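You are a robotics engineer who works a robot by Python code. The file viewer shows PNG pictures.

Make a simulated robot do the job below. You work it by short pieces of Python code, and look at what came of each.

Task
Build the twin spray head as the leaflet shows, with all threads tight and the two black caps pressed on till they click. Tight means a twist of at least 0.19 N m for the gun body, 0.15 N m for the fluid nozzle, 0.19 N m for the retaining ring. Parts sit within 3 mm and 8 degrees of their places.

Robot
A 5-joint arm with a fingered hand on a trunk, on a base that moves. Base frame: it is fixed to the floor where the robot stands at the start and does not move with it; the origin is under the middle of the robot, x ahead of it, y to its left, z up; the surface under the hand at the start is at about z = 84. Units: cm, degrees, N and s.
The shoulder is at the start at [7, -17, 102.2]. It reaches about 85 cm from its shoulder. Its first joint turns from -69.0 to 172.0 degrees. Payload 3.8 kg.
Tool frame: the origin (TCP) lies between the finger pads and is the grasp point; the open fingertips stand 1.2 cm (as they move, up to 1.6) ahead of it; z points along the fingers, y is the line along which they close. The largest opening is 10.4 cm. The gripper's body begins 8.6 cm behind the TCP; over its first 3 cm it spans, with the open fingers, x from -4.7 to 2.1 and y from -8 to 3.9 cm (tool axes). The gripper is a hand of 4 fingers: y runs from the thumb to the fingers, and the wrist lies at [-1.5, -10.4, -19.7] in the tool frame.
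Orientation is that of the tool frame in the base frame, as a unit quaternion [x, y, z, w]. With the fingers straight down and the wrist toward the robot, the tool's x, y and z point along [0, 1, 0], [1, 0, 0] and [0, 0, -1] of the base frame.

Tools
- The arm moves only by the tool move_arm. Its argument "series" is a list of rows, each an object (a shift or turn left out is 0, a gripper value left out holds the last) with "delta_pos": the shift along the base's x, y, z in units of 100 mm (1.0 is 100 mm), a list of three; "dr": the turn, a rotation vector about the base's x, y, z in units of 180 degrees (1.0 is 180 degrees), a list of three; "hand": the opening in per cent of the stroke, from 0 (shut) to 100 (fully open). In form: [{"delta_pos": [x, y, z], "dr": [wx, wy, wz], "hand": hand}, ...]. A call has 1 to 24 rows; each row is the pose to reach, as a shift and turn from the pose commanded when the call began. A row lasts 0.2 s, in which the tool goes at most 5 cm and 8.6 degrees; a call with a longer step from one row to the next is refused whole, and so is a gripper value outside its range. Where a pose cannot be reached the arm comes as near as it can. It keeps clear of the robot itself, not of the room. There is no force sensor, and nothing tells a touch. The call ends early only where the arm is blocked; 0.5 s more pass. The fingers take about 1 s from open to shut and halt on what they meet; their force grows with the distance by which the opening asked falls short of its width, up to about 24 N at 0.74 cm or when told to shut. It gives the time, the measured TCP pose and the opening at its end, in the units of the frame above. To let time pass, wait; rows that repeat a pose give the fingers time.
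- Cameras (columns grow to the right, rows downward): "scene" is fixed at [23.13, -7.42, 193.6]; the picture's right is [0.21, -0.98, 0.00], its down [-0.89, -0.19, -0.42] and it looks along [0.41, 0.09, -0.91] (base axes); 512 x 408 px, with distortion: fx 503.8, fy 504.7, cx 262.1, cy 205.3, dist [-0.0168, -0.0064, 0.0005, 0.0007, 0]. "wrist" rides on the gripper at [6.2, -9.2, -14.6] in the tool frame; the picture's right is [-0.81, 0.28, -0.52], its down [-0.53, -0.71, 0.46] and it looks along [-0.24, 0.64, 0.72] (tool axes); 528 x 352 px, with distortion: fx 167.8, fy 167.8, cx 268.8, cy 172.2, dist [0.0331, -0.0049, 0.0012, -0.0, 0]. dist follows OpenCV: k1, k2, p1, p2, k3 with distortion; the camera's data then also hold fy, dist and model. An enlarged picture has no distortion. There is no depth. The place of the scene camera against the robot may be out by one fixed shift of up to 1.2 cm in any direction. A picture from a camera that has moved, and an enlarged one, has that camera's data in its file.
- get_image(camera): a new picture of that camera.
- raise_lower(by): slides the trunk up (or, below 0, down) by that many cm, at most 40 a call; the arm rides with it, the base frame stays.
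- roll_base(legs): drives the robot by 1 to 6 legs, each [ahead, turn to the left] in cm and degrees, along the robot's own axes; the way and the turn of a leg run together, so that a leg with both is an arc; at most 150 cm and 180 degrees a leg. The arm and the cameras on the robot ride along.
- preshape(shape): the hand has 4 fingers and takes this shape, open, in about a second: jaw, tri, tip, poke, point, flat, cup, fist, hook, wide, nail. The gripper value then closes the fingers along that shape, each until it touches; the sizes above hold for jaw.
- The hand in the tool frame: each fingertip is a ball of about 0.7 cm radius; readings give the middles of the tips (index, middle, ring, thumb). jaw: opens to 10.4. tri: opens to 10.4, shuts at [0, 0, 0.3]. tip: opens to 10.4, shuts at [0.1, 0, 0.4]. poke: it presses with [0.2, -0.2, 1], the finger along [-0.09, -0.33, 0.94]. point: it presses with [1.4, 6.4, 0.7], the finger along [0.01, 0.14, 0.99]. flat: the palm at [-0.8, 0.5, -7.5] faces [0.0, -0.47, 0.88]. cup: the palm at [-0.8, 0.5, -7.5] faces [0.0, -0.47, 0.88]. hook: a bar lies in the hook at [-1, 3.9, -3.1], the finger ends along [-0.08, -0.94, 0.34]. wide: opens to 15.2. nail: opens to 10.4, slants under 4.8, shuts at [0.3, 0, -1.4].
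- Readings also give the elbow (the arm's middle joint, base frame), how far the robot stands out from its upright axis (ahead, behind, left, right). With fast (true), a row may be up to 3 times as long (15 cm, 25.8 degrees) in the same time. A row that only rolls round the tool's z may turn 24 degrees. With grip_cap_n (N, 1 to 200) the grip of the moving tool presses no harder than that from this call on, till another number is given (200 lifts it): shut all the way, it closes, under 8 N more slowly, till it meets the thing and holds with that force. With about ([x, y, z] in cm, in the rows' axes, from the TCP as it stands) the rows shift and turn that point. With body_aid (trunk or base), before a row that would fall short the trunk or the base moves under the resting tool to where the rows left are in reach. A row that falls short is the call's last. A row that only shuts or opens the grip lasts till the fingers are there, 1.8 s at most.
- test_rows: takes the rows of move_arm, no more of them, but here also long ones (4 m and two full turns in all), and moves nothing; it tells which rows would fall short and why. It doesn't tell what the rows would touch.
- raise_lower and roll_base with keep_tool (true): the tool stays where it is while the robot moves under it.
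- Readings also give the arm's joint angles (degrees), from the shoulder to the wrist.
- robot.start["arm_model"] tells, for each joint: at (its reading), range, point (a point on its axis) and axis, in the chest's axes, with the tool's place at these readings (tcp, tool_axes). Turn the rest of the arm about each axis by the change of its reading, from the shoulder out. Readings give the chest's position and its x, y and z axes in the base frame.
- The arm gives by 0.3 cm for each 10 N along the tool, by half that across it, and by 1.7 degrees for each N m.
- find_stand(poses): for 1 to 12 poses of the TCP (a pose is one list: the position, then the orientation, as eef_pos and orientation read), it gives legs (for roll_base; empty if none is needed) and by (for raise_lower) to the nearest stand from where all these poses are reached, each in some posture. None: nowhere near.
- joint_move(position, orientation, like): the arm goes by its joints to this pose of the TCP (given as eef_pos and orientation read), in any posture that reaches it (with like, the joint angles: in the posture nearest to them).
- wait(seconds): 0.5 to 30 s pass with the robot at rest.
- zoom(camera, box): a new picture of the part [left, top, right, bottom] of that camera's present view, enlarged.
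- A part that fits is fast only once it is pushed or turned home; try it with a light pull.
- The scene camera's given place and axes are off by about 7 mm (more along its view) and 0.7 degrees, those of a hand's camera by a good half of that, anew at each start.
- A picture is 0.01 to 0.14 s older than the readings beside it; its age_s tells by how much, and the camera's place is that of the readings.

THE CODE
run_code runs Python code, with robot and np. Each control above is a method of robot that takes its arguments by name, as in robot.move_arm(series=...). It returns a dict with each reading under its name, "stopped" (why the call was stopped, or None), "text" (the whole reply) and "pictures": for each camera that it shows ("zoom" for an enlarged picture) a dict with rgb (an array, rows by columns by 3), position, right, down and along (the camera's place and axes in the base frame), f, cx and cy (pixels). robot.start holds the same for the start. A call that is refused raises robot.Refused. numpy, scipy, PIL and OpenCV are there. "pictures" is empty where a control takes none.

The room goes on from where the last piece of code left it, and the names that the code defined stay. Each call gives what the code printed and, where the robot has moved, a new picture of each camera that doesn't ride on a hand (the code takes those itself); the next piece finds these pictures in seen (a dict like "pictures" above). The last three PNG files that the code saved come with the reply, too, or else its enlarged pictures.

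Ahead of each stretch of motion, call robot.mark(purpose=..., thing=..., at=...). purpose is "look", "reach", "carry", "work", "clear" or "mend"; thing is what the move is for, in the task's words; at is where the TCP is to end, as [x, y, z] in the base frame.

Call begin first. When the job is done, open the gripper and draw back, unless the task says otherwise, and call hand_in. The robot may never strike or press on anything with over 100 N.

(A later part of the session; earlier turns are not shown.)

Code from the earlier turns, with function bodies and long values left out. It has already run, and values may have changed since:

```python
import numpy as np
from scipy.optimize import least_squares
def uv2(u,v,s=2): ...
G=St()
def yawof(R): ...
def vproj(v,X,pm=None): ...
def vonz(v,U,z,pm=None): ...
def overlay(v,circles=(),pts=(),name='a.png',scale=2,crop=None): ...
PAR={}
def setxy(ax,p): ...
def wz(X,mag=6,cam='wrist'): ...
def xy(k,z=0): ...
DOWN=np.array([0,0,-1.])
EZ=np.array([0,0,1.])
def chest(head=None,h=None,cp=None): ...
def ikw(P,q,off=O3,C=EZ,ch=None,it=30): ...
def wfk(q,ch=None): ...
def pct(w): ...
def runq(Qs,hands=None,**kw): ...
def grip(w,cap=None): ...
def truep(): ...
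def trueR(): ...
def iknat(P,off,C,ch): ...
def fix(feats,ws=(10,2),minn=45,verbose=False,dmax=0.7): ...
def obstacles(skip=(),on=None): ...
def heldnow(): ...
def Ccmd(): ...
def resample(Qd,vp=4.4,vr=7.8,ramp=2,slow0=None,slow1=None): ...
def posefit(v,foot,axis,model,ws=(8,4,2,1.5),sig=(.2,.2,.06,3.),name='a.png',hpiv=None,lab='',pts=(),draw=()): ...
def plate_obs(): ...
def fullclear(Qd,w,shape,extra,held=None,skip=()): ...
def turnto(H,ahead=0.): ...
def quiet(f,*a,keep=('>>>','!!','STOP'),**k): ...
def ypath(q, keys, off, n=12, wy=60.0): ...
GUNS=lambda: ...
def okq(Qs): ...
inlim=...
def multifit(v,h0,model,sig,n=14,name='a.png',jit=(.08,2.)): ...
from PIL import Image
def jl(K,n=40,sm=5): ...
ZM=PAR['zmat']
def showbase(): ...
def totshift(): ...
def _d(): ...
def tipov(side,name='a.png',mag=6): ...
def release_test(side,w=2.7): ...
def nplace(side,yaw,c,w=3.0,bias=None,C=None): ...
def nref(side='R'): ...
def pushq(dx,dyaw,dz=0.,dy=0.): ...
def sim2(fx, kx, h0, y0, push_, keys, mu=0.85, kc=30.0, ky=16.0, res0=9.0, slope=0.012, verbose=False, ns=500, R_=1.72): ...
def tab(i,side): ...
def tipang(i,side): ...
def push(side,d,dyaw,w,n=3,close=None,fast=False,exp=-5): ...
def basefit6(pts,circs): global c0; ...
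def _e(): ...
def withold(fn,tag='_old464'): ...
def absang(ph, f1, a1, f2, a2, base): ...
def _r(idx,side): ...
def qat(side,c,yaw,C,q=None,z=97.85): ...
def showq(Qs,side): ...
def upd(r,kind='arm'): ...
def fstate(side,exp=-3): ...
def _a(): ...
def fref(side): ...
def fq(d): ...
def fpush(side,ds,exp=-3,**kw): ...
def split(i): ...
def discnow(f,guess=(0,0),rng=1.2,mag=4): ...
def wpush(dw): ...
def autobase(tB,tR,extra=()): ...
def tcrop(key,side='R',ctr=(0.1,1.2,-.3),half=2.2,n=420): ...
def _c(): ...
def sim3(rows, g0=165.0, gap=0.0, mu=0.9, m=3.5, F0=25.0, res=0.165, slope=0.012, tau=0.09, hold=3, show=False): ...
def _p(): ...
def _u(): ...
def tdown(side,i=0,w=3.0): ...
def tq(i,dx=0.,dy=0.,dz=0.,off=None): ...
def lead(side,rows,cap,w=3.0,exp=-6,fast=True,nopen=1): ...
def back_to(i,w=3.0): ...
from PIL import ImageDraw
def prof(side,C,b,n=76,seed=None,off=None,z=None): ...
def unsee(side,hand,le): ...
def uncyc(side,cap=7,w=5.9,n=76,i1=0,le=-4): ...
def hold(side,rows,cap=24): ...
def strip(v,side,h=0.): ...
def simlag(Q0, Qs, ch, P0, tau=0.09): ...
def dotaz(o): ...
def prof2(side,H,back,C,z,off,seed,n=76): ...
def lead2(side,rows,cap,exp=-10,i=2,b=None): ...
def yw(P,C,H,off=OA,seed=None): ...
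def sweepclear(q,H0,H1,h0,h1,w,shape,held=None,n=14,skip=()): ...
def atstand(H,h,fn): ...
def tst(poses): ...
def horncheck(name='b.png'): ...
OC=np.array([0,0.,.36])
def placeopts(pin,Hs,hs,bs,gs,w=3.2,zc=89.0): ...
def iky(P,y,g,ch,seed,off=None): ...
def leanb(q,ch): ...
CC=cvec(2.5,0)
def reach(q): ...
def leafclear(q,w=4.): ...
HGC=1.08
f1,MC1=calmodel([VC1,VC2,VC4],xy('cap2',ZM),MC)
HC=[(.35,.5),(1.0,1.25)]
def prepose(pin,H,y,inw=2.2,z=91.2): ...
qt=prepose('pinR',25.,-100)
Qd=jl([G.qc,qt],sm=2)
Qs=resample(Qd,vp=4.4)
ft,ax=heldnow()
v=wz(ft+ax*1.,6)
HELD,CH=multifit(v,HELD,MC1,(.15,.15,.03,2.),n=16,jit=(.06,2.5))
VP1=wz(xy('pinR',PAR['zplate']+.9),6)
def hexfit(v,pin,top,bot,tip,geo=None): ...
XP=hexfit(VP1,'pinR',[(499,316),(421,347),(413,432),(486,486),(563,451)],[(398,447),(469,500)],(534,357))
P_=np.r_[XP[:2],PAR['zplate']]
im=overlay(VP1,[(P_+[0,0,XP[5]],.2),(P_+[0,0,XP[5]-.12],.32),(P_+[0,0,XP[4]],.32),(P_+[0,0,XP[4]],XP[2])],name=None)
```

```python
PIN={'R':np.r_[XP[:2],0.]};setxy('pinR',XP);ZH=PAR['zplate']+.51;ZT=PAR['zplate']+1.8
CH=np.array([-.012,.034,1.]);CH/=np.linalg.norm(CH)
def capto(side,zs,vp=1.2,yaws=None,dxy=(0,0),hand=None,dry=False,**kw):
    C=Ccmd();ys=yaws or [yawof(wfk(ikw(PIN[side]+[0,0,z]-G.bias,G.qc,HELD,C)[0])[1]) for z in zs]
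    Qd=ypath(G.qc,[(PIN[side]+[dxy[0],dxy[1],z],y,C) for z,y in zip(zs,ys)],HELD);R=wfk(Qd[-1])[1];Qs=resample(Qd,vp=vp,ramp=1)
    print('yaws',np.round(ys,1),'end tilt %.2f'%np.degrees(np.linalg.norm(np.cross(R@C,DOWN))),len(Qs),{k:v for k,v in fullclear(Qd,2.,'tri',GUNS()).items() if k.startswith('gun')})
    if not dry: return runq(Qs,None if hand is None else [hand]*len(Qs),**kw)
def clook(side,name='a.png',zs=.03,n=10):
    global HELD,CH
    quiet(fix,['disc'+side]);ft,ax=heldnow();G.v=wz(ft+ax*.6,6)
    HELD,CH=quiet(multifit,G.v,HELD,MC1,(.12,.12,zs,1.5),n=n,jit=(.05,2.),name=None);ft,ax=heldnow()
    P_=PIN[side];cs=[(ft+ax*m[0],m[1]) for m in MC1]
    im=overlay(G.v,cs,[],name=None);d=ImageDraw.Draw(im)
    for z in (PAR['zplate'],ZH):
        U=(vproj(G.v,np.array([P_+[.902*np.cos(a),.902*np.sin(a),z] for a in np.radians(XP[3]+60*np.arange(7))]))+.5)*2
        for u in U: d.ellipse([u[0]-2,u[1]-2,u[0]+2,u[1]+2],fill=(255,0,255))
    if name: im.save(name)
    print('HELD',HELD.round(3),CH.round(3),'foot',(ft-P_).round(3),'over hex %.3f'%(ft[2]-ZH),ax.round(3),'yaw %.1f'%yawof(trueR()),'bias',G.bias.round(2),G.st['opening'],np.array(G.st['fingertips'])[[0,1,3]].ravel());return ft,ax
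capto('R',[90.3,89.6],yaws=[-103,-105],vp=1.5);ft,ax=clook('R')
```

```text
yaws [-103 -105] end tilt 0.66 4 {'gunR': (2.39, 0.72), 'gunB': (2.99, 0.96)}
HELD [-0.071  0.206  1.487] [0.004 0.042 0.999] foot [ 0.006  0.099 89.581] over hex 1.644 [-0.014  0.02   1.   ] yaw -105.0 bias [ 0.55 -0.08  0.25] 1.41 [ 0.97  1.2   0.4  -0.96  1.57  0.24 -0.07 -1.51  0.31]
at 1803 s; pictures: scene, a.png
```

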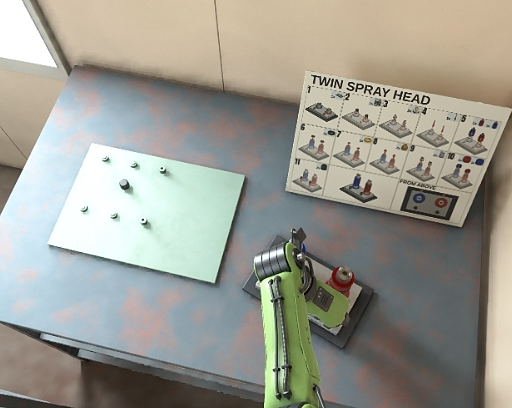

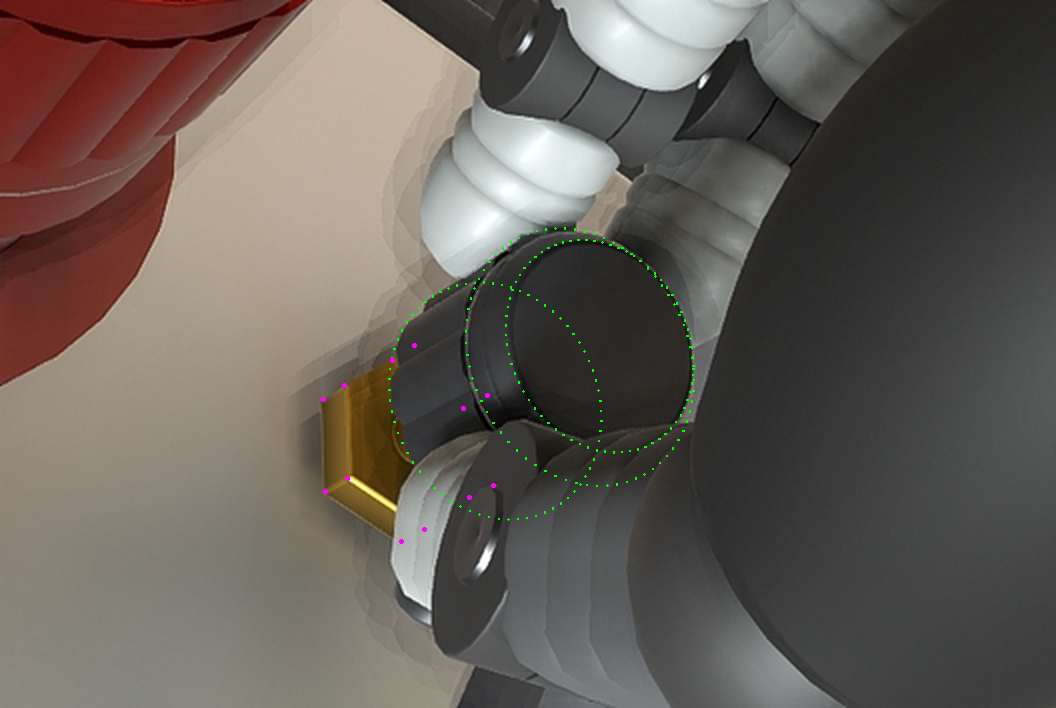

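```python
CH=np.array([-.002,.038,1.]);CH/=np.linalg.norm(CH)
capto('R',[89.45,88.8],yaws=[-104,-103],vp=.35);ft,ax=clook('R',zs=.15)
```

```text
yaws [-104 -103] end tilt 0.14 5 {'gunR': (2.01, 0.96), 'gunB': (2.22, 0.96)}
HELD [-0.145  0.206  1.443] [-0.086 -0.001  0.996] foot [-0.005 -0.048 88.884] over hex 0.947 [ 0.075 -0.052  0.996] yaw -103.3 bias [ 0.61 -0.14  0.29] 1.39 [ 0.88  1.33  0.46 -0.96  1.57  0.24  0.09 -1.47  0.28]
at 1805 s; pictures: scene, a.png
```

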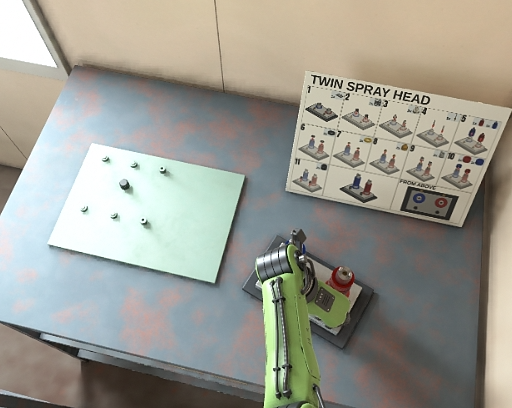

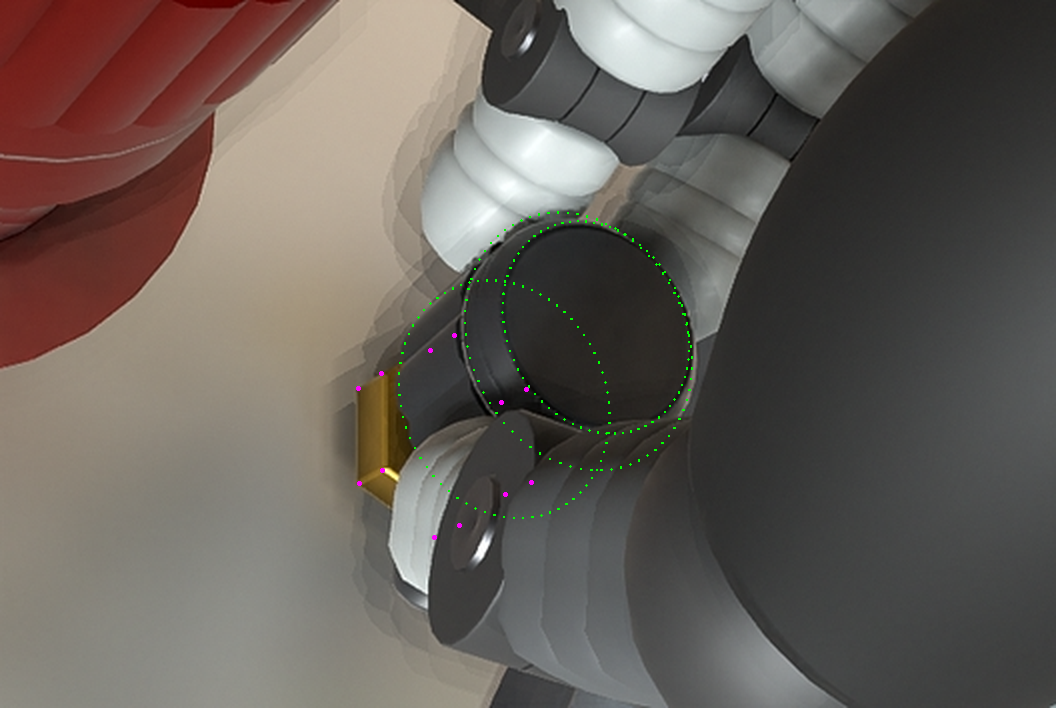

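```python
def upright(hg=1.1):
    global HELD,CH
    g=HELD-CH*hg;CH=trueR().T@DOWN;HELD=g+CH*hg
upright();robot.mark(purpose='work',thing='black cap (press on)',at=[float(x) for x in PIN['R']+[0,0,ZH+1.4]])
capto('R',[88.7,88.15],yaws=[-103,-102.5],vp=.3);ft,ax=clook('R',zs=.2)
```

```text
yaws [-103.  -102.5] end tilt 0.55 5 {'gunB': (1.57, 0.96), 'gunR': (1.85, 0.96)}
HELD [-0.1    0.196  1.49 ] [-0.043  0.007  0.999] foot [-0.064 -0.017 88.134] over hex 0.197 [ 0.037 -0.042  0.998] yaw -102.8 bias [ 0.58 -0.21  0.31] 1.4 [ 0.88  1.33  0.46 -0.96  1.57  0.24  0.12 -1.6   0.3 ]
at 1806 s; pictures: scene, a.png
```

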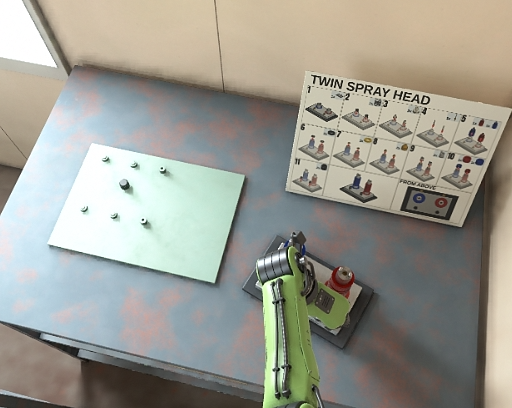

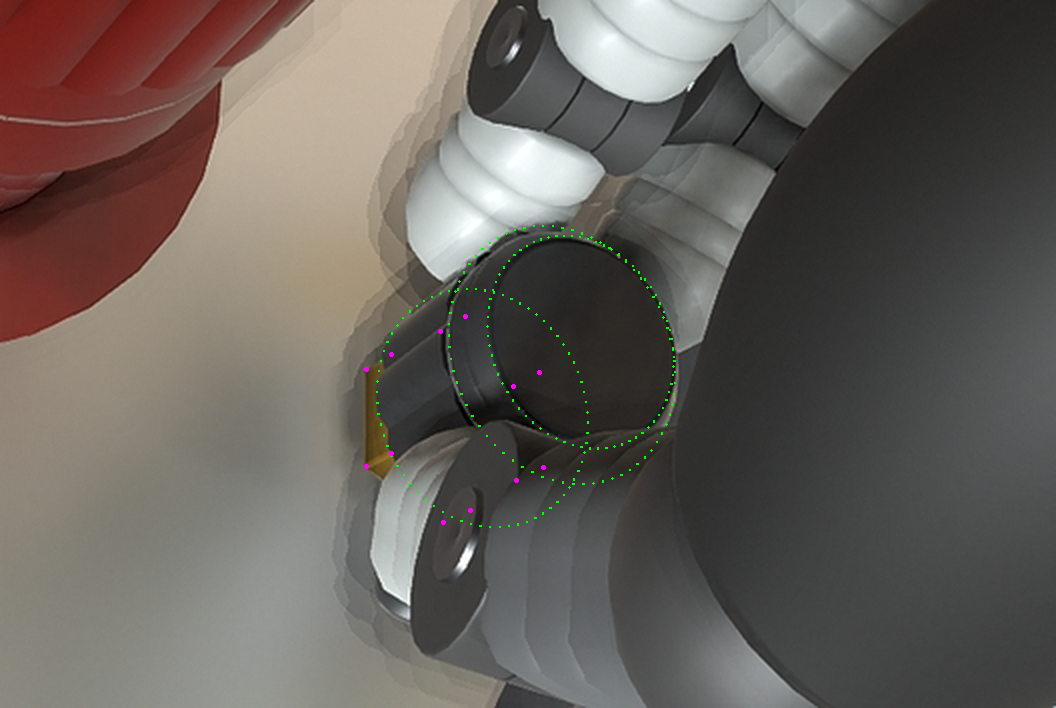

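```python
import inspect
ft,ax=clook('R',zs=.2)
print(G.cmd[0],G.p,G.q,G.qc)
print(MC1,OC,CC,HGC,XP,PIN)
```

```text
HELD [-0.102  0.201  1.501] [-0.043  0.007  0.999] foot [-0.069 -0.022 88.121] over hex 0.183 [ 0.036 -0.042  0.998] yaw -102.8 bias [ 0.58 -0.22  0.31] 1.4 [ 0.88  1.33  0.46 -0.96  1.57  0.24  0.12 -1.6   0.3 ]
[ 49.681 -13.748  89.318] [ 50.25 -13.84  89.49] [  3.3  29.4  70.3 -93.5 120.4] [  2.654  29.119  70.832 -93.389 120.415]
[[np.float64(1.839), np.float64(0.918), None, None], [np.float64(1.533), np.float64(1.126), (100, 260), None], [np.float64(0.022), np.float64(1.094), (110, 250), None]] [0.   0.   0.36] [0.    0.044 0.999] 1.08 [ 50.198 -14.056   0.902 -79.438   0.521   1.801] {'R': array([ 50.198, -14.056,   0.   ])}
at 1806 s; pictures: a.png
```

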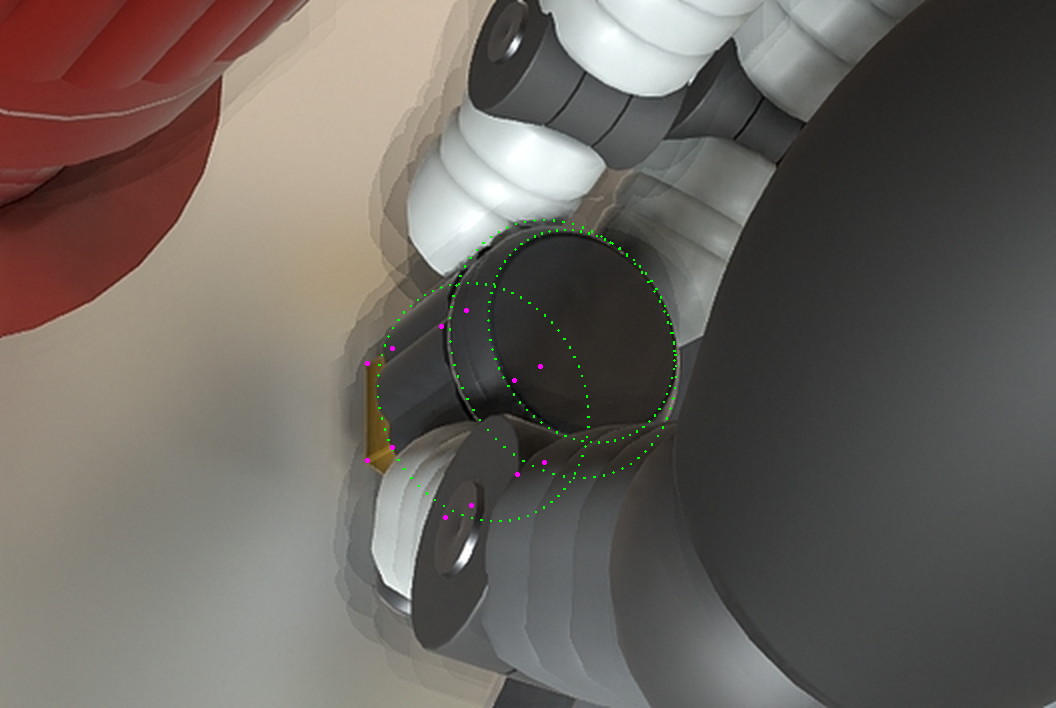

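```python
robot.mark(purpose='work',thing='black cap (press on)',at=[50.25,-13.95,89.1])
upright()
capto('R',[87.65],yaws=[-102.5],vp=.3)
ft,ax=clook('R',zs=.3)
print(G.cmd[0],G.p,truep())
```

```text
yaws [-102.5] end tilt 0.34 4 {'gunB': (1.14, 0.92), 'gunR': (1.69, 0.92)}
HELD [-0.096  0.202  1.282] [-0.037  0.026  0.999] foot [ 0.009  0.031 88.057] over hex 0.119 [ 0.028 -0.026  0.999] yaw -102.9 bias [ 0.61 -0.21  0.5 ] 1.54 [ 0.88  1.33  0.46 -1.04  1.6   0.3   0.09 -1.54  0.26]
[ 49.714 -13.693  88.85 ] [ 50.39 -13.94  89.38] [ 50.328 -13.905  89.347]
at 1807 s; pictures: scene, a.png
```

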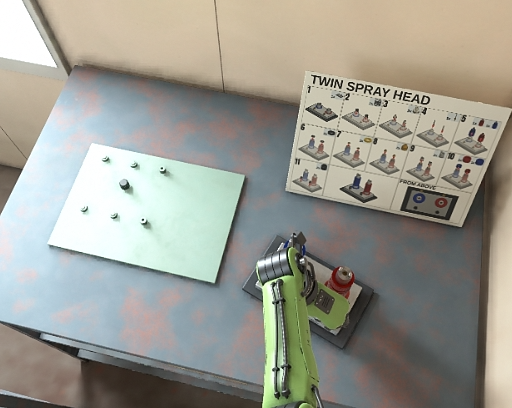

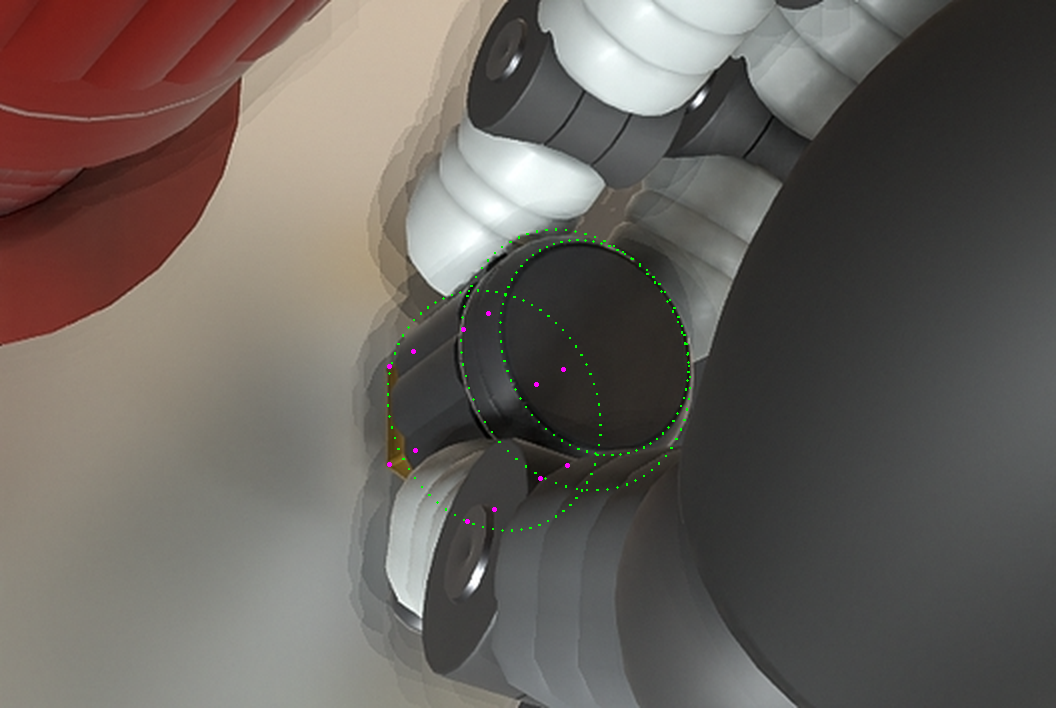

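```python
seenk=set()
for i,l in enumerate(G.log):
    if l.get('opening',9)<1.0:
        k=(l.get('shape'),round(l['opening'],1))
        if k not in seenk:
            seenk.add(k);print(i,k,l['fingertips'])
print({l.get('shape') for l in G.log})
```

```text
21 ('tri', 0.5) [[0.89, 0.96, 0.35], [-0.89, 1.05, 0.43], [-2.46, -0.76, -5.59], [-0.05, -1.09, 0.34]]
24 ('tri', 0.4) [[0.78, 0.9, 0.4], [-0.89, 1.02, 0.41], [-2.5, -0.35, -6.5], [0.03, -0.94, 0.26]]
29 ('tri', 0.6) [[0.87, 1.1, 0.4], [-0.95, 1.05, 0.38], [-2.52, -0.69, -5.68], [0.0, -0.96, 0.29]]
37 ('tip', 0.1) [[0.13, 0.72, 0.41], [-0.83, -0.25, -5.1], [-2.48, -0.54, -5.94], [0.06, -0.69, 0.26]]
38 ('tip', 0.0) [[0.16, 0.71, 0.37], [-0.98, -0.28, -5.86], [-2.46, -0.47, -6.52], [0.06, -0.69, 0.26]]
55 ('nail', 0.8) [[0.27, 0.98, -1.32], [-0.74, -0.27, -5.72], [-2.51, -0.49, -6.39], [0.35, -1.3, -1.46]]
56 ('nail', 0.7) [[0.33, 0.9, -1.4], [-0.74, -0.27, -5.72], [-2.51, -0.49, -6.39], [0.35, -1.3, -1.46]]
282 ('tri', 0.7) [[0.91, 0.68, 0.31], [-0.83, 1.1, 0.31], [-2.51, -0.45, -6.62], [-0.24, -1.16, 0.17]]
286 ('tri', 1.0) [[0.82, 0.78, 0.32], [-0.79, 1.21, 0.41], [-2.49, -0.48, -6.56], [-0.15, -1.12, 0.19]]
288 ('tri', 0.9) [[0.86, 0.7, 0.35], [-0.94, 0.94, 0.27], [-2.47, -0.65, -6.11], [-0.12, -1.18, 0.21]]
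307 ('tri', 0.8) [[0.92, 1.05, 0.36], [-0.82, 0.87, 0.28], [-2.49, -0.48, -6.5], [-0.21, -1.33, 0.22]]
{'nail', 'tip', 'tri', 'jaw'}
at 1807 s; pictures: none, as the robot has not moved
```

```python
PO=np.array([-.03,.22,1.07])
G.bias=np.array([.58,-.21,.31]);B0=G.bias.copy()
def poto(side,zs,vp=1.2,hands=None,off=None,dry=False,yaw=None,**kw):
    off=PO if off is None else off
    C=G.cmd[1].T@DOWN;y=yawof(G.cmd[1]) if yaw is None else yaw
    Qd=ypath(G.qc,[(PIN[side]+[0,0,z],y,C) for z in zs],off);Qs=resample(Qd,vp=vp,ramp=1)
    print(len(Qs),'q end',Qs[-1].round(1),{k:v for k,v in fullclear(Qd,2.6,'tri',GUNS()).items() if k.startswith('gun')})
    if not dry: return runq(Qs,None if hands is None else [hands]*len(Qs),**kw)
poto('R',[90.35],dry=True)
robot.mark(purpose='work',thing='black cap (press on from the top)',at=[50.3,-13.9,90.3])
grip(pct(2.6))
poto('R',[90.35],vp=1.2)
grip(0,cap=10)
quiet(fix,['discR']);print(G.bias,truep()+trueR()@PO)
v=wz(PIN['R']+[0,0,89.],6)
fc,ac=posefit(v,PIN['R']+[0,0,88.06],EZ,MC1,sig=(.08,.08,.3,2.))
print(fc-PIN['R'],fc[2]-ZH)
```

```text
4 q end [  1.8  30.   75.2 -97.3 120.6] {'gunB': (1.14, 0.0), 'gunR': (1.69, 0.0)}
opening 2.65 [[0.92, 2.02, 0.37], [-0.84, 1.95, 0.38], [-2.55, -0.67, -5.93], [0.04, -1.91, 0.25]]
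4 q end [  1.8  30.   75.2 -97.3 120.6] {'gunB': (1.14, 0.0), 'gunR': (1.69, 0.0)}
opening 0.0 [[0.97, 0.4, 0.43], [-0.86, 0.38, 0.35], [-2.51, -0.7, -5.44], [-0.02, -0.6, 0.32]]
[ 0.619 -0.231  0.237] [ 50.24  -14.079  90.276]
 moved [-0.071 -0.026 -0.163] piv [-0.067 -0.016 -0.163] axis [0.003 0.009 1.   ] tilt 0.5 inliers [8, 37, 29] []
[-0.071 -0.026 87.897] -0.04011675798176384
at 1811 s; pictures: scene, a.png
```

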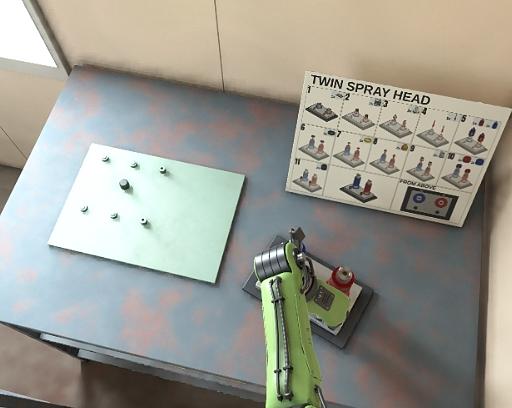

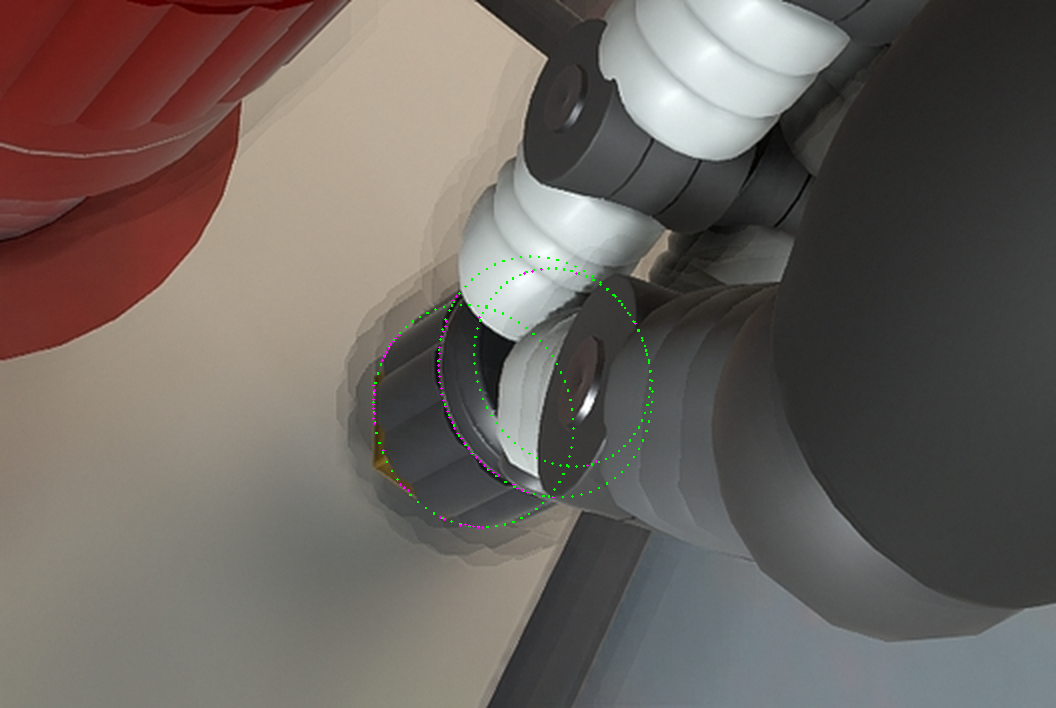

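```python
PO=np.array([.05,.12,1.07]);B0=G.bias.copy()
poto('R',[89.1],vp=.35)
quiet(fix,['discR']);print('bias-B0',(G.bias-B0).round(2),truep()+trueR()@PO,G.st['fingertips'],G.st['opening'])
v=wz(PIN['R']+[0,0,89.],6)
fc,ac=posefit(v,PIN['R']+[0,0,87.95],EZ,MC1,sig=(.08,.08,.3,2.))
print(fc-PIN['R'],fc[2]-ZH)
```

```text
6 q end [  2.1  29.4  72.7 -94.9 120.6] {'gunB': (2.13, 0.92), 'gunR': (2.14, 0.92)}
bias-B0 [ 0.12 -0.03  0.96] [ 50.334 -14.097  90.057] [[0.76, 0.09, 0.27], [-0.8, 0.2, 0.3], [-2.43, -0.45, -6.56], [0.06, -0.56, 0.22]] 0.0
 moved [-0.006  0.028  0.178] piv [0.006 0.044 0.178] axis [0.01  0.014 1.   ] tilt 1.0 inliers [6, 41, 37] []
[-0.006  0.028 88.128] 0.1907863101108802
at 1813 s; pictures: scene, a.png
```

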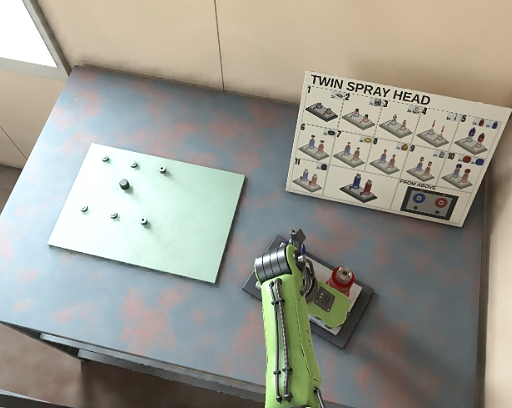

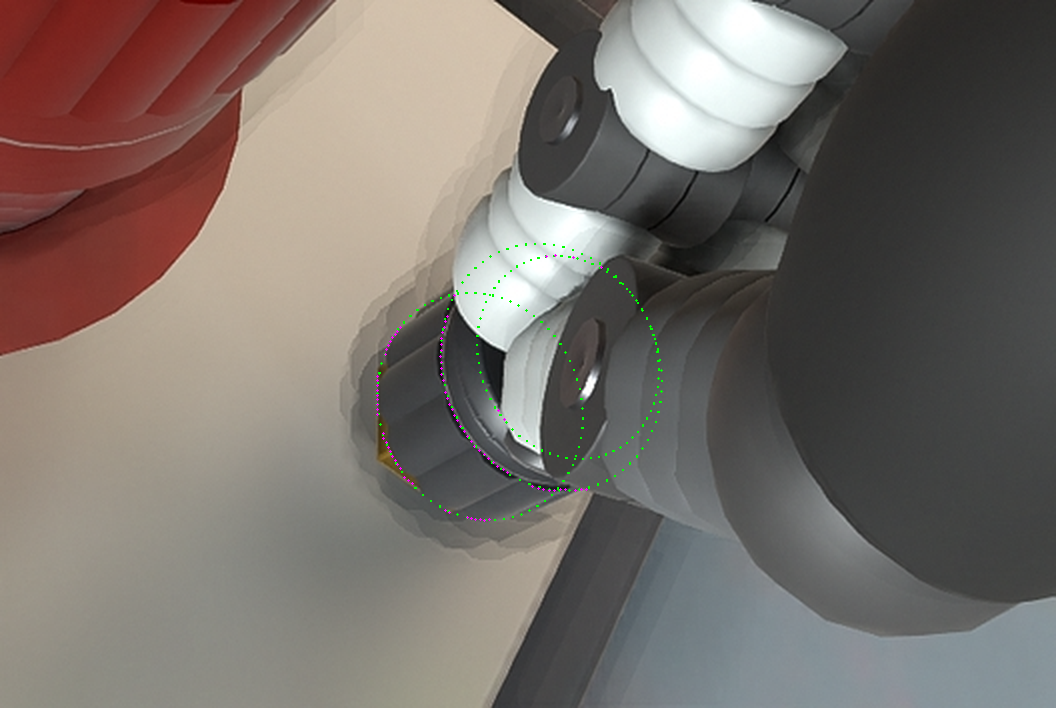

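```python
VP=v
G.bias=B0.copy()
robot.mark(purpose='work',thing='black cap (light pull check)',at=[50.3,-13.9,89.6])
poto('R',[90.35],vp=.9)
grip(pct(2.8))
GO=np.array([-.03,.17,.36])
poto('R',[89.15],vp=1.0,off=GO)
grip(0,cap=5)
quiet(fix,['discR']);B1=G.bias.copy();print('bias',G.bias.round(2),truep()+trueR()@GO,G.p)
v=wz(PIN['R']+[0,0,89.],6);V1=v
fc,ac=posefit(v,PIN['R']+[0,0,88.05],EZ,MC1,sig=(.08,.08,.3,2.),name='b.png')
print(fc-PIN['R'],fc[2]-ZH, 'in tool',trueR().T@(fc-truep()))
```

```text
4 q end [  1.5  30.   75.6 -97.5 120.7] {'gunB': (2.13, 0.0), 'gunR': (2.14, 0.0)}
opening 2.7 [[0.93, 2.14, 0.39], [-0.79, 2.12, 0.4], [-2.52, -0.7, -5.66], [-0.06, -2.17, 0.3]]
4 q end [  2.6  29.1  70.9 -93.4 120.4] {'gunB': (1.53, 0.92), 'gunR': (1.87, 0.92)}
opening 1.45 [[0.94, 1.37, 0.37], [-0.91, 1.3, 0.37], [-2.39, -0.73, -6.03], [0.01, -1.58, 0.34]]
bias [ 0.42 -0.25  0.16] [ 50.004 -14.079  89.073] [ 50.09 -13.95  89.39]
 moved [0.027 0.066 0.042] piv [0.013 0.06  0.042] axis [-0.013 -0.006  1.   ] tilt 0.8 inliers [50, 17, 12] []
[ 0.027  0.066 88.092] 0.15458087656342911 in tool [0.166 0.075 1.345]
at 1818 s; pictures: scene, b.png
```

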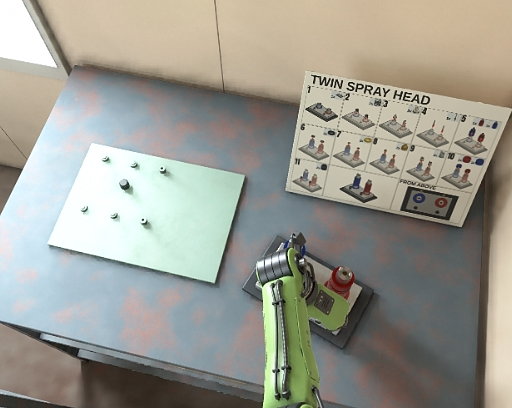

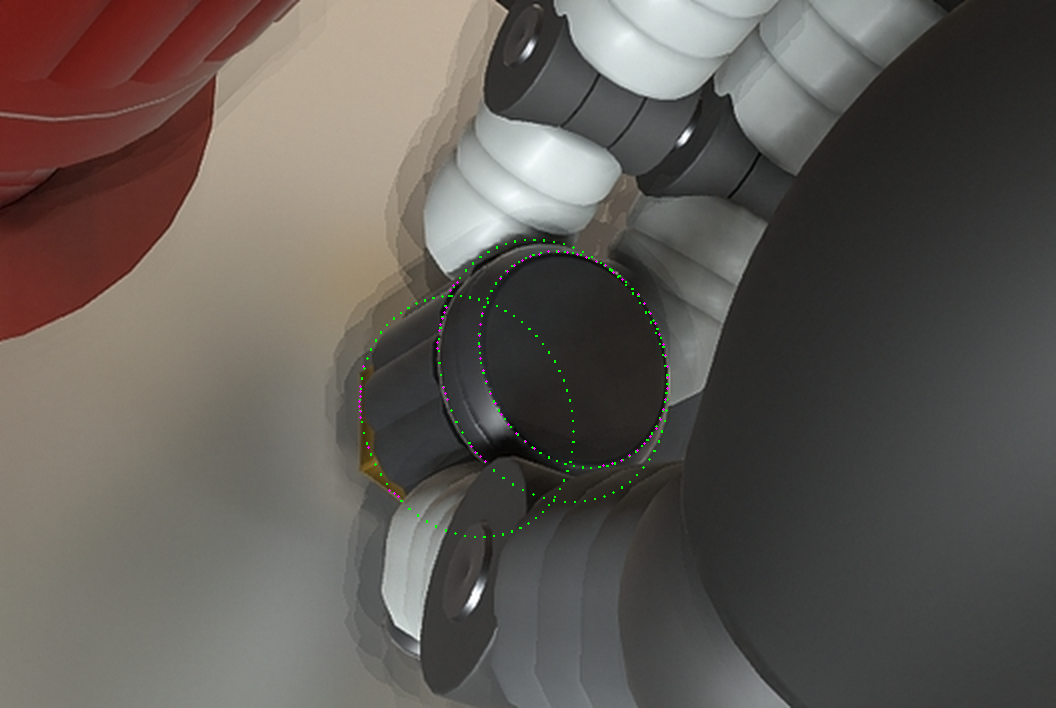

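```python
G.bias=B1.copy()
P0_=G.cmd[0]+G.cmd[1]@GO+G.bias
Qd=ypath(G.qc,[(P0_+[0,0,.42],yawof(G.cmd[1]),G.cmd[1].T@DOWN)],GO);runq(resample(Qd,vp=.25,ramp=1))
quiet(fix,['discR']);print('bias-B1',(G.bias-B1).round(2),truep()+trueR()@GO,G.p,G.st['fingertips'])
v=wz(PIN['R']+[0,0,89.],6);V2=v
fc,ac=posefit(v,PIN['R']+[0,0,88.15],EZ,MC1,sig=(.08,.08,.3,2.),name='b.png')
print(fc-PIN['R'],fc[2]-ZH, 'in tool',trueR().T@(fc-truep()))
```

```text
bias-B1 [-0.01  0.02 -0.2 ] [ 49.996 -14.057  89.292] [ 50.13 -13.89  89.59] [[0.95, 1.44, 0.41], [-0.91, 1.3, 0.37], [-2.49, -0.42, -6.45], [0.01, -1.58, 0.34]]
 moved [ 0.017  0.055 -0.063] piv [ 0.003  0.051 -0.063] axis [-0.013 -0.003  1.   ] tilt 0.8 inliers [51, 19, 13] []
[ 0.017  0.055 88.087] 0.14940856339950415 in tool [0.172 0.114 1.568]
at 1819 s; pictures: scene, b.png
```

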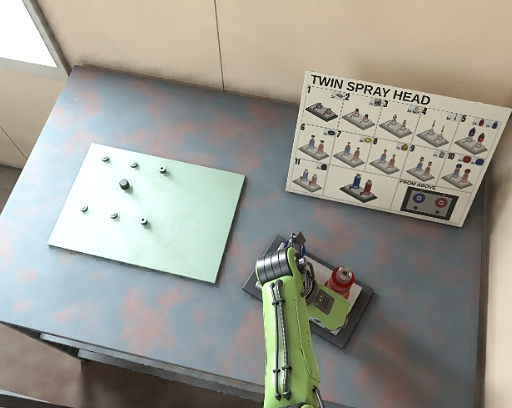

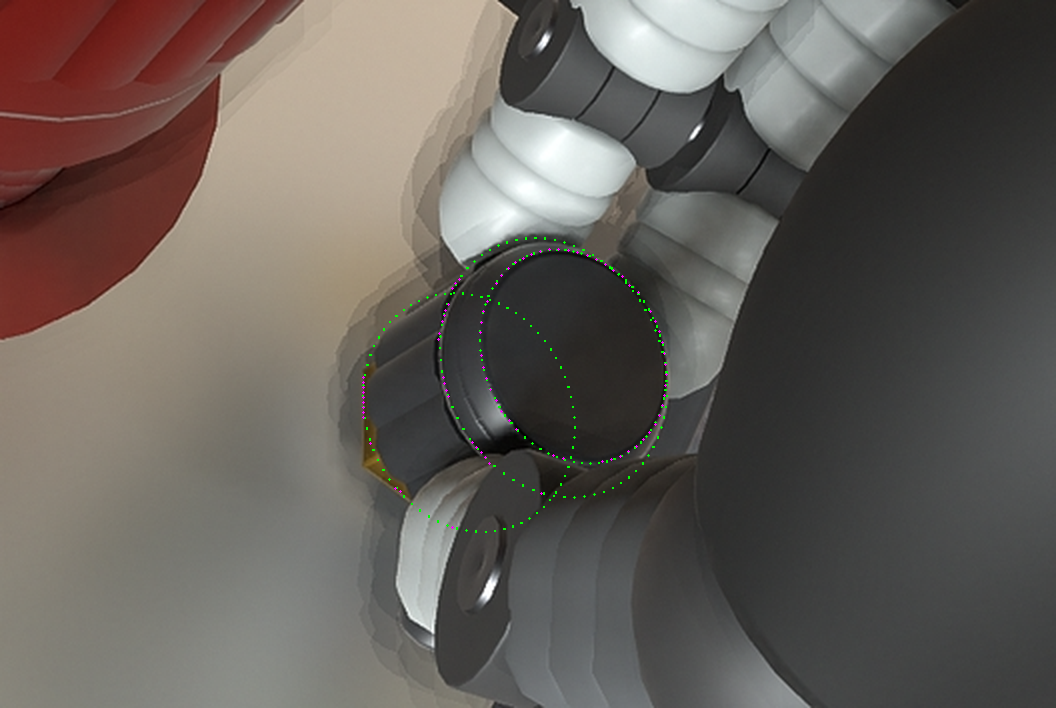

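```python
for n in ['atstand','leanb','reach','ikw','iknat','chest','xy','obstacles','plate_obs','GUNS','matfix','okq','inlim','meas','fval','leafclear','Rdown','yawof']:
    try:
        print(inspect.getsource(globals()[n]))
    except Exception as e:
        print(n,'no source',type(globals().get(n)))
print(HC, xy('cap1'), xy('pinB'), xy('pinR'), obstacles(()), plate_obs(), GUNS())
for i in range(len(G.log)-32,len(G.log)):
    l=G.log[i];print(i,l['time_s'],l['eef_pos'],l['opening'],np.array(l['joint angles'])[[0,1,3,5,6]],l['robot x, y, heading'],l['chest position'][2])
```

```text
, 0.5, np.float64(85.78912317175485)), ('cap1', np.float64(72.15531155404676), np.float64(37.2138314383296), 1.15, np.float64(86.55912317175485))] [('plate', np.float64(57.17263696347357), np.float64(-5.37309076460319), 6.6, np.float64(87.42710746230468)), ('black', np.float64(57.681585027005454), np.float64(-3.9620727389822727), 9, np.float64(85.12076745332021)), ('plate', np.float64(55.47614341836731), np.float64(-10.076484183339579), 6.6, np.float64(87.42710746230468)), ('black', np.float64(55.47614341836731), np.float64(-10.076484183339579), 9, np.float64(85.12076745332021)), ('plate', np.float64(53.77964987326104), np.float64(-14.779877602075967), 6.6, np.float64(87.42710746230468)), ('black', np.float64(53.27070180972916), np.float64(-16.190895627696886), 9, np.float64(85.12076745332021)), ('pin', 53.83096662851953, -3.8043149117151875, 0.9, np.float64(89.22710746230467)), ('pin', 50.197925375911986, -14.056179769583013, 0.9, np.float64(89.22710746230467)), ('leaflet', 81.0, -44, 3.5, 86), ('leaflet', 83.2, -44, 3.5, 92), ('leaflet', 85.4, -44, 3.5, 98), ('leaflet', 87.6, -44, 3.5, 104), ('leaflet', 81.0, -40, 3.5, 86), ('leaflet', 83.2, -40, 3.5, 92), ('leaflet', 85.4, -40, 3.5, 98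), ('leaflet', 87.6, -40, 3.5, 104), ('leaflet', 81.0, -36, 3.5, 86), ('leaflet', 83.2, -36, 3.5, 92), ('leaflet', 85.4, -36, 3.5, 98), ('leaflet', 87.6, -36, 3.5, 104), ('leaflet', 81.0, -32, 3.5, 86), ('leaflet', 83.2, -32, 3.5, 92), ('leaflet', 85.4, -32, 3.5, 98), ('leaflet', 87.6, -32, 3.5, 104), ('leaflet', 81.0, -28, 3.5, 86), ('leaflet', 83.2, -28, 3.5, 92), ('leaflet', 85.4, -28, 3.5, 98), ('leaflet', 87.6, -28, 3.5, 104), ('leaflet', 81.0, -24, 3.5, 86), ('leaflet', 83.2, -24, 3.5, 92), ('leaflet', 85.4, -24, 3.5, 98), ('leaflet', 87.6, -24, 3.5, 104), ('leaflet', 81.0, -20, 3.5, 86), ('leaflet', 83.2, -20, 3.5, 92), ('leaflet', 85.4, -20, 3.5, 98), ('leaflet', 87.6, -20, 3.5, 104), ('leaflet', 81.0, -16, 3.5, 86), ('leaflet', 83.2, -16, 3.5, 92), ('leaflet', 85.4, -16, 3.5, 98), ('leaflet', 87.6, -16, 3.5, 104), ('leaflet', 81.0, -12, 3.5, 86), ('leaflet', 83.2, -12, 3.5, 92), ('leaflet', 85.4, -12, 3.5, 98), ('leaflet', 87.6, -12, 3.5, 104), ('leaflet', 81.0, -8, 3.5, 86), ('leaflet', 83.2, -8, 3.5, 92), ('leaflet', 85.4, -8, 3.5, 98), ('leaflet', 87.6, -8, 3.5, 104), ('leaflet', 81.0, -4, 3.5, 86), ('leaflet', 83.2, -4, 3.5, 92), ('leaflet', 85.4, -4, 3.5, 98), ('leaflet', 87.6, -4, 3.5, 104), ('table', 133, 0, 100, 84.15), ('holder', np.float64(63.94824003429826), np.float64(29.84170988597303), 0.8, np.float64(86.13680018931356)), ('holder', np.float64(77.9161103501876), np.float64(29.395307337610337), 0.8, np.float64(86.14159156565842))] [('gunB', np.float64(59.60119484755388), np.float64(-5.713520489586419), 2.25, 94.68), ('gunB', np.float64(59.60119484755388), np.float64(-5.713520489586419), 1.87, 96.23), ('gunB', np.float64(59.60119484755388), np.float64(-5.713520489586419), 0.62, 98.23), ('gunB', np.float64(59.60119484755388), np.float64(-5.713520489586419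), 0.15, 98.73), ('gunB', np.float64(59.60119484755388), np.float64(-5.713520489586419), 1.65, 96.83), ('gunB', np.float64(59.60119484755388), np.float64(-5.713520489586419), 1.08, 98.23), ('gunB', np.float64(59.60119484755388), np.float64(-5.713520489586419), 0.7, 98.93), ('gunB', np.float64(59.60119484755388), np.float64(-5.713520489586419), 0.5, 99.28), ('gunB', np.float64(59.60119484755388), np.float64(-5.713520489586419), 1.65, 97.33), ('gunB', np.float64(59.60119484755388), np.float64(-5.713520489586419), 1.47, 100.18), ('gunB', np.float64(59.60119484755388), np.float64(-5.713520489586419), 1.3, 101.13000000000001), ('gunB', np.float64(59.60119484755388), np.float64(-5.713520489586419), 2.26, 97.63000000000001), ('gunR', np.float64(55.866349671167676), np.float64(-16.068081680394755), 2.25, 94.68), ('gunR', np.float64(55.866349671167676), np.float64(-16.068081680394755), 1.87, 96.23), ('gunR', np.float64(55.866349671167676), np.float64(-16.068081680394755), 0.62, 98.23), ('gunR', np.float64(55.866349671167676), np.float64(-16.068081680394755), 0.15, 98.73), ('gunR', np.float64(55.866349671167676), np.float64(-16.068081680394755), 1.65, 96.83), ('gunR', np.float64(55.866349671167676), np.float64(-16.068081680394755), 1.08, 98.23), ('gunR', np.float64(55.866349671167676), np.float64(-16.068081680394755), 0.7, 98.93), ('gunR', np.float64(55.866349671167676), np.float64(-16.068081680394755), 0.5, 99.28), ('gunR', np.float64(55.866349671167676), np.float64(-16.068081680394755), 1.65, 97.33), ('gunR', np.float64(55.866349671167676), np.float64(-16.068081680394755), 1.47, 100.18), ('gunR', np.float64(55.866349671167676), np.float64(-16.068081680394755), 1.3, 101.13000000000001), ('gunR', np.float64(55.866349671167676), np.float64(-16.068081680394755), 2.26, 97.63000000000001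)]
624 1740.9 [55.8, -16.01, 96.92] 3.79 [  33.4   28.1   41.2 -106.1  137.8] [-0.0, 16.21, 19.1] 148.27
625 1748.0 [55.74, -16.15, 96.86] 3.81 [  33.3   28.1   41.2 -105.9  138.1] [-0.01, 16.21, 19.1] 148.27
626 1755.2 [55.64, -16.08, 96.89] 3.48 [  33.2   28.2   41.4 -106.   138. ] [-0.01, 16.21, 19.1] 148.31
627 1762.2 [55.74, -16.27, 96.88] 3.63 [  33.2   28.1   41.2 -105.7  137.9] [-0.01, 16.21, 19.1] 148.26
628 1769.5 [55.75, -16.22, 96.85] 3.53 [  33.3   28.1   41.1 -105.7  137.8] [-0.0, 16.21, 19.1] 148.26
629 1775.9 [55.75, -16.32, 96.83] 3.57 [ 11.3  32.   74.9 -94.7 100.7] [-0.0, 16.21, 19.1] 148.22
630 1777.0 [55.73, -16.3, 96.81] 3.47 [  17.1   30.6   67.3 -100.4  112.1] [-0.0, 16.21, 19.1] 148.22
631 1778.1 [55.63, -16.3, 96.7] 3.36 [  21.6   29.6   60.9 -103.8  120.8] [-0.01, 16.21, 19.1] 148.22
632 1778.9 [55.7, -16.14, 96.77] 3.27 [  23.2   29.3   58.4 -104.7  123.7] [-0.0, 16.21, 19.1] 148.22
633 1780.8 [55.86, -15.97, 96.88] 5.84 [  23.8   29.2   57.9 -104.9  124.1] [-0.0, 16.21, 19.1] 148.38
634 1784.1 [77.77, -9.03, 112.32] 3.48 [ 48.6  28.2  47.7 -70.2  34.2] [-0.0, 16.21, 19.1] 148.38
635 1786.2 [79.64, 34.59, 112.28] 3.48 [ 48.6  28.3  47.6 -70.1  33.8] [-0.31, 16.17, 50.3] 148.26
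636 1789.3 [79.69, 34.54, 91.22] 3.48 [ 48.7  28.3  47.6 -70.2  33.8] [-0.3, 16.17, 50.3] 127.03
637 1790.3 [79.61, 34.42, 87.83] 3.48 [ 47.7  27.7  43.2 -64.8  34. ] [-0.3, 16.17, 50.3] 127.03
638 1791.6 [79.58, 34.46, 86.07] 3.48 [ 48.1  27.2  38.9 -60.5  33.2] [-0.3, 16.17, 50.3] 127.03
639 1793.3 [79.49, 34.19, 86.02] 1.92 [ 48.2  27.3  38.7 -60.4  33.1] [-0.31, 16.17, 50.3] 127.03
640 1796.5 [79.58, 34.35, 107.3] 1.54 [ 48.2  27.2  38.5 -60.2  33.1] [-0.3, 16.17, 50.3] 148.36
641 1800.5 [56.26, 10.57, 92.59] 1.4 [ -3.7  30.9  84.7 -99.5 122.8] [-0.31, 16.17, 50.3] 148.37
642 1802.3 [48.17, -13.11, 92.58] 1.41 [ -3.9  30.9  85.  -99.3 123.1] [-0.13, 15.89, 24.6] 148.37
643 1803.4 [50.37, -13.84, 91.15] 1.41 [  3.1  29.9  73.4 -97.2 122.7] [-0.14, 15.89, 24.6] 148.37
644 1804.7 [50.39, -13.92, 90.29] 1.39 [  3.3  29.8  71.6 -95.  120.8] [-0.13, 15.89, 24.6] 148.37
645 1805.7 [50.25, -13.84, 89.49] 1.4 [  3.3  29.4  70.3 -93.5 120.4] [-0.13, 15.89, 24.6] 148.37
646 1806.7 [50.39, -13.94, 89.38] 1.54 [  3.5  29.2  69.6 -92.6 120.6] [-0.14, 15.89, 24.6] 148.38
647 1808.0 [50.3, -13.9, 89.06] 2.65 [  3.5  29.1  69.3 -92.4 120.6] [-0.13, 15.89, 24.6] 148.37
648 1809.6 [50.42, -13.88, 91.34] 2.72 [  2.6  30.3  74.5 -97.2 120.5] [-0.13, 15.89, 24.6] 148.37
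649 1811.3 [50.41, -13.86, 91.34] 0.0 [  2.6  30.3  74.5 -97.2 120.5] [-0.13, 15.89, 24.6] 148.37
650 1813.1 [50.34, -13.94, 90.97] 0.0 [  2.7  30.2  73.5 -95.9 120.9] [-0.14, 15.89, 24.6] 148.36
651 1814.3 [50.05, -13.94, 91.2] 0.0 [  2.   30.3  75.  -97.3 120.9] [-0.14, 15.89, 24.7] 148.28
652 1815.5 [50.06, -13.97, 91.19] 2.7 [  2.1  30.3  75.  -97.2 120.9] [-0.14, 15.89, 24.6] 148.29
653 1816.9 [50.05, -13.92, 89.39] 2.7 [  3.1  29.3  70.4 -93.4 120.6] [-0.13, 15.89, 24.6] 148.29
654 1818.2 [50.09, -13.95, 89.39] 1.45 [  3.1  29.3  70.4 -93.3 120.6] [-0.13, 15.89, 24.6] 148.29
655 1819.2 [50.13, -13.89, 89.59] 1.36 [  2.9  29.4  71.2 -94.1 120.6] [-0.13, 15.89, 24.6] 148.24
at 1819 s; pictures: none, as the robot has not moved
```

```python
print(HC, xy('cap1'), xy('pinB'), xy('pinR'))
print([(o[0],*np.round(o[1:],2)) for o in obstacles(())])
```

```text
[(0.35, 0.5), (1.0, 1.25)] [72.155 37.214  0.   ] [53.831 -3.804  0.   ] [ 50.198 -14.056   0.   ]
[('pegA', np.float64(64.18), np.float64(37.32), np.float64(0.95), np.float64(85.41)), ('pegA', np.float64(64.18), np.float64(37.32), np.float64(0.5), np.float64(85.79)), ('pegD', np.float64(78.44), np.float64(44.4), np.float64(0.95), np.float64(85.41)), ('pegD', np.float64(78.44), np.float64(44.4), np.float64(0.5), np.float64(85.79)), ('pegC', np.float64(78.2), np.float64(36.94), np.float64(0.95), np.float64(85.41)), ('pegC', np.float64(78.2), np.float64(36.94), np.float64(0.5), np.float64(85.79)), ('pegB', np.float64(64.41), np.float64(44.86), np.float64(0.95), np.float64(85.41)), ('pegB', np.float64(64.41), np.float64(44.86), np.float64(0.5), np.float64(85.79)), ('cap1', np.float64(72.16), np.float64(37.21), np.float64(1.15), np.float64(86.56))]
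at 1819 s; pictures: none, as the robot has not moved
```

```python
Pc=xy('cap1',ZM+HGC)
for H in [24.6,29,33,37,42,50]:
    for h in [148.3,144,140,136,130]:
        ch=chest(H,h);q=iknat(Pc-[.35,-.2,.25],OC,CC,ch)
        if q is None: continue
        cl=atstand(H,h,lambda:fullclear([q],3.4,'tri',GUNS(),skip=('cap1',)))
        cl={k:v[0] for k,v in cl.items() if k!='table'}
        print(H,h,q.round(0),'yaw %.0f'%yawof(wfk(q,ch)[1]),cl)
print()
for H in [24.6,29,33,37,42,50]:
    ch=chest(H,148.3);q,e=ikw(xy('pinB',88.1+HGC)-[.5,-.2,.25],G.qc,OC,CC,ch)
    print(H,q.round(0),round(e,3),inlim(q,2),'yaw %.0f'%yawof(wfk(q,ch)[1]),{k:v[0] for k,v in atstand(H,148.3,lambda:fullclear([q],2.8,'tri',GUNS())).items() if k.startswith('gun')})
```

```text
29 130 [ 53.   1.  32. -50.   1.] yaw 28 {'pegC': 1.89, 'pegA': 3.58}
33 130 [ 48.   5.  41. -55.   5.] yaw 25 {'pegC': 1.82, 'pegA': 3.49}
37 136 [ 49.   8.  26. -41.   9.] yaw 23 {'pegC': 1.77, 'pegA': 3.43}
37 130 [ 44.   9.  48. -58.  11.] yaw 22 {'pegC': 1.74, 'pegA': 3.39}
42 136 [ 42.  13.  38. -47.  17.] yaw 19 {'pegC': 1.68, 'pegA': 3.31}
42 130 [ 40.  14.  54. -62.  19.] yaw 17 {'pegC': 1.65, 'pegA': 3.26}
50 140 [ 38.  20.  34. -42.  28.] yaw 14 {'pegC': 1.61, 'pegA': 3.19}
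50 136 [ 34.  21.  49. -54.  31.] yaw 11 {'pegC': 1.6, 'pegA': 3.14}
50 130 [ 33.  23.  62. -68.  34.] yaw 8 {'pegC': 1.6, 'pegA': 3.1}

24.6 [  27.   19.   42. -101.  149.] 0.0 True yaw -138 {'gunB': 1.4}
29 [  18.   23.   55. -102.  139.] 0.0 True yaw -123 {'gunB': 2.23}
33 [  8.  26.  67. -99. 129.] 0.0 True yaw -106 {'gunB': 2.0}
37 [ -5.  31.  79. -89. 115.] 0.0 True yaw -80 {'gunB': 1.05}
42 [-25.  39.  92. -70. 100.] 1.649 True yaw -43 {'gunB': 0.84}
50 [-43.  51.  88. -37.  98.] 0.0 True yaw -9 {'gunB': -1.2}
at 1819 s; pictures: none, as the robot has not moved
```

```python
G.bias=np.array([.45,-.23,.2])
C=G.cmd[1].T@DOWN;y=yawof(G.cmd[1])
u=(PIN['R']-G.cp)[:2];u/=np.linalg.norm(u);u=np.r_[u,0]
Qd=ypath(G.qc,[(PIN['R']+[0,0,90.9],y,C),(PIN['R']-u*2.2+[0,0,92.3],y+6,C)],GO)
print(Qd[-1].round(1),fullclear(Qd,3.4,'tri',GUNS()))
print(sweepclear(Qd[-1],G.head,33,148.3,148.3,3.4,'tri'))
ch=chest(33,148.3);print(wfk(Qd[-1],ch)[0])
qpk=iknat(Pc-[.35,-.2,.25]+[0,0,4.5],OC,CC,chest(33,130));print(qpk)
Qm=jl([Qd[-1],qpk]);print(atstand(33,148.3,lambda:fullclear(Qm,3.4,'tri',GUNS())))
print(atstand(33,148.3,lambda:np.array([wfk(q)[0] for q in Qm[::len(Qm)//8]]).round(1)))
print(sweepclear(qpk,33,33,148.3,130,3.4,'tri'))
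print(sorted({(round(l['robot x, y, heading'][2]/5)*5,round(l['chest position'][2]/5)*5) for l in G.log}))
```

```text
[ -3.8  30.5  85.2 -99.4 118.1] {'pin': (0.58, 0.0), 'plate': (1.1, 0.0), 'gunB': (1.92, 0.0), 'gunR': (1.97, 0.0), 'black': (3.41, 0.0)}
{'pin': (2.06, np.float64(0.15)), 'gunR': (2.67, np.float64(0.46)), 'plate': (3.86, np.float64(0.0)), 'gunB': (3.95, np.float64(1.0))}
[51.571 -5.22  92.439]
[ 47.325   4.737  51.17  -64.226   5.681]
{'gunB': (0.11, 0.12), 'pin': (1.4, 0.11), 'plate': (3.0, 0.18)}
[[ 51.6  -5.2  92.4]
 [ 54.6   0.3  92. ]
 [ 57.5   5.9  92.3]
 [ 60.3  11.6  93.4]
 [ 63.   17.1  95.3]
 [ 65.5  22.4  97.8]
 [ 67.8  27.6 100.8]
 [ 69.9  32.5 104.5]
 [ 71.8  37.3 108.5]]
{'cap1': (2.84, np.float64(1.0))}
[(0, 100), (0, 140), (15, 120), (15, 130), (15, 140), (15, 150), (20, 150), (25, 150), (30, 130), (30, 135), (30, 140), (30, 150), (50, 125), (50, 150), (55, 150), (60, 150), (70, 130), (70, 150), (85, 150)]
at 1819 s; pictures: none, as the robot has not moved
```

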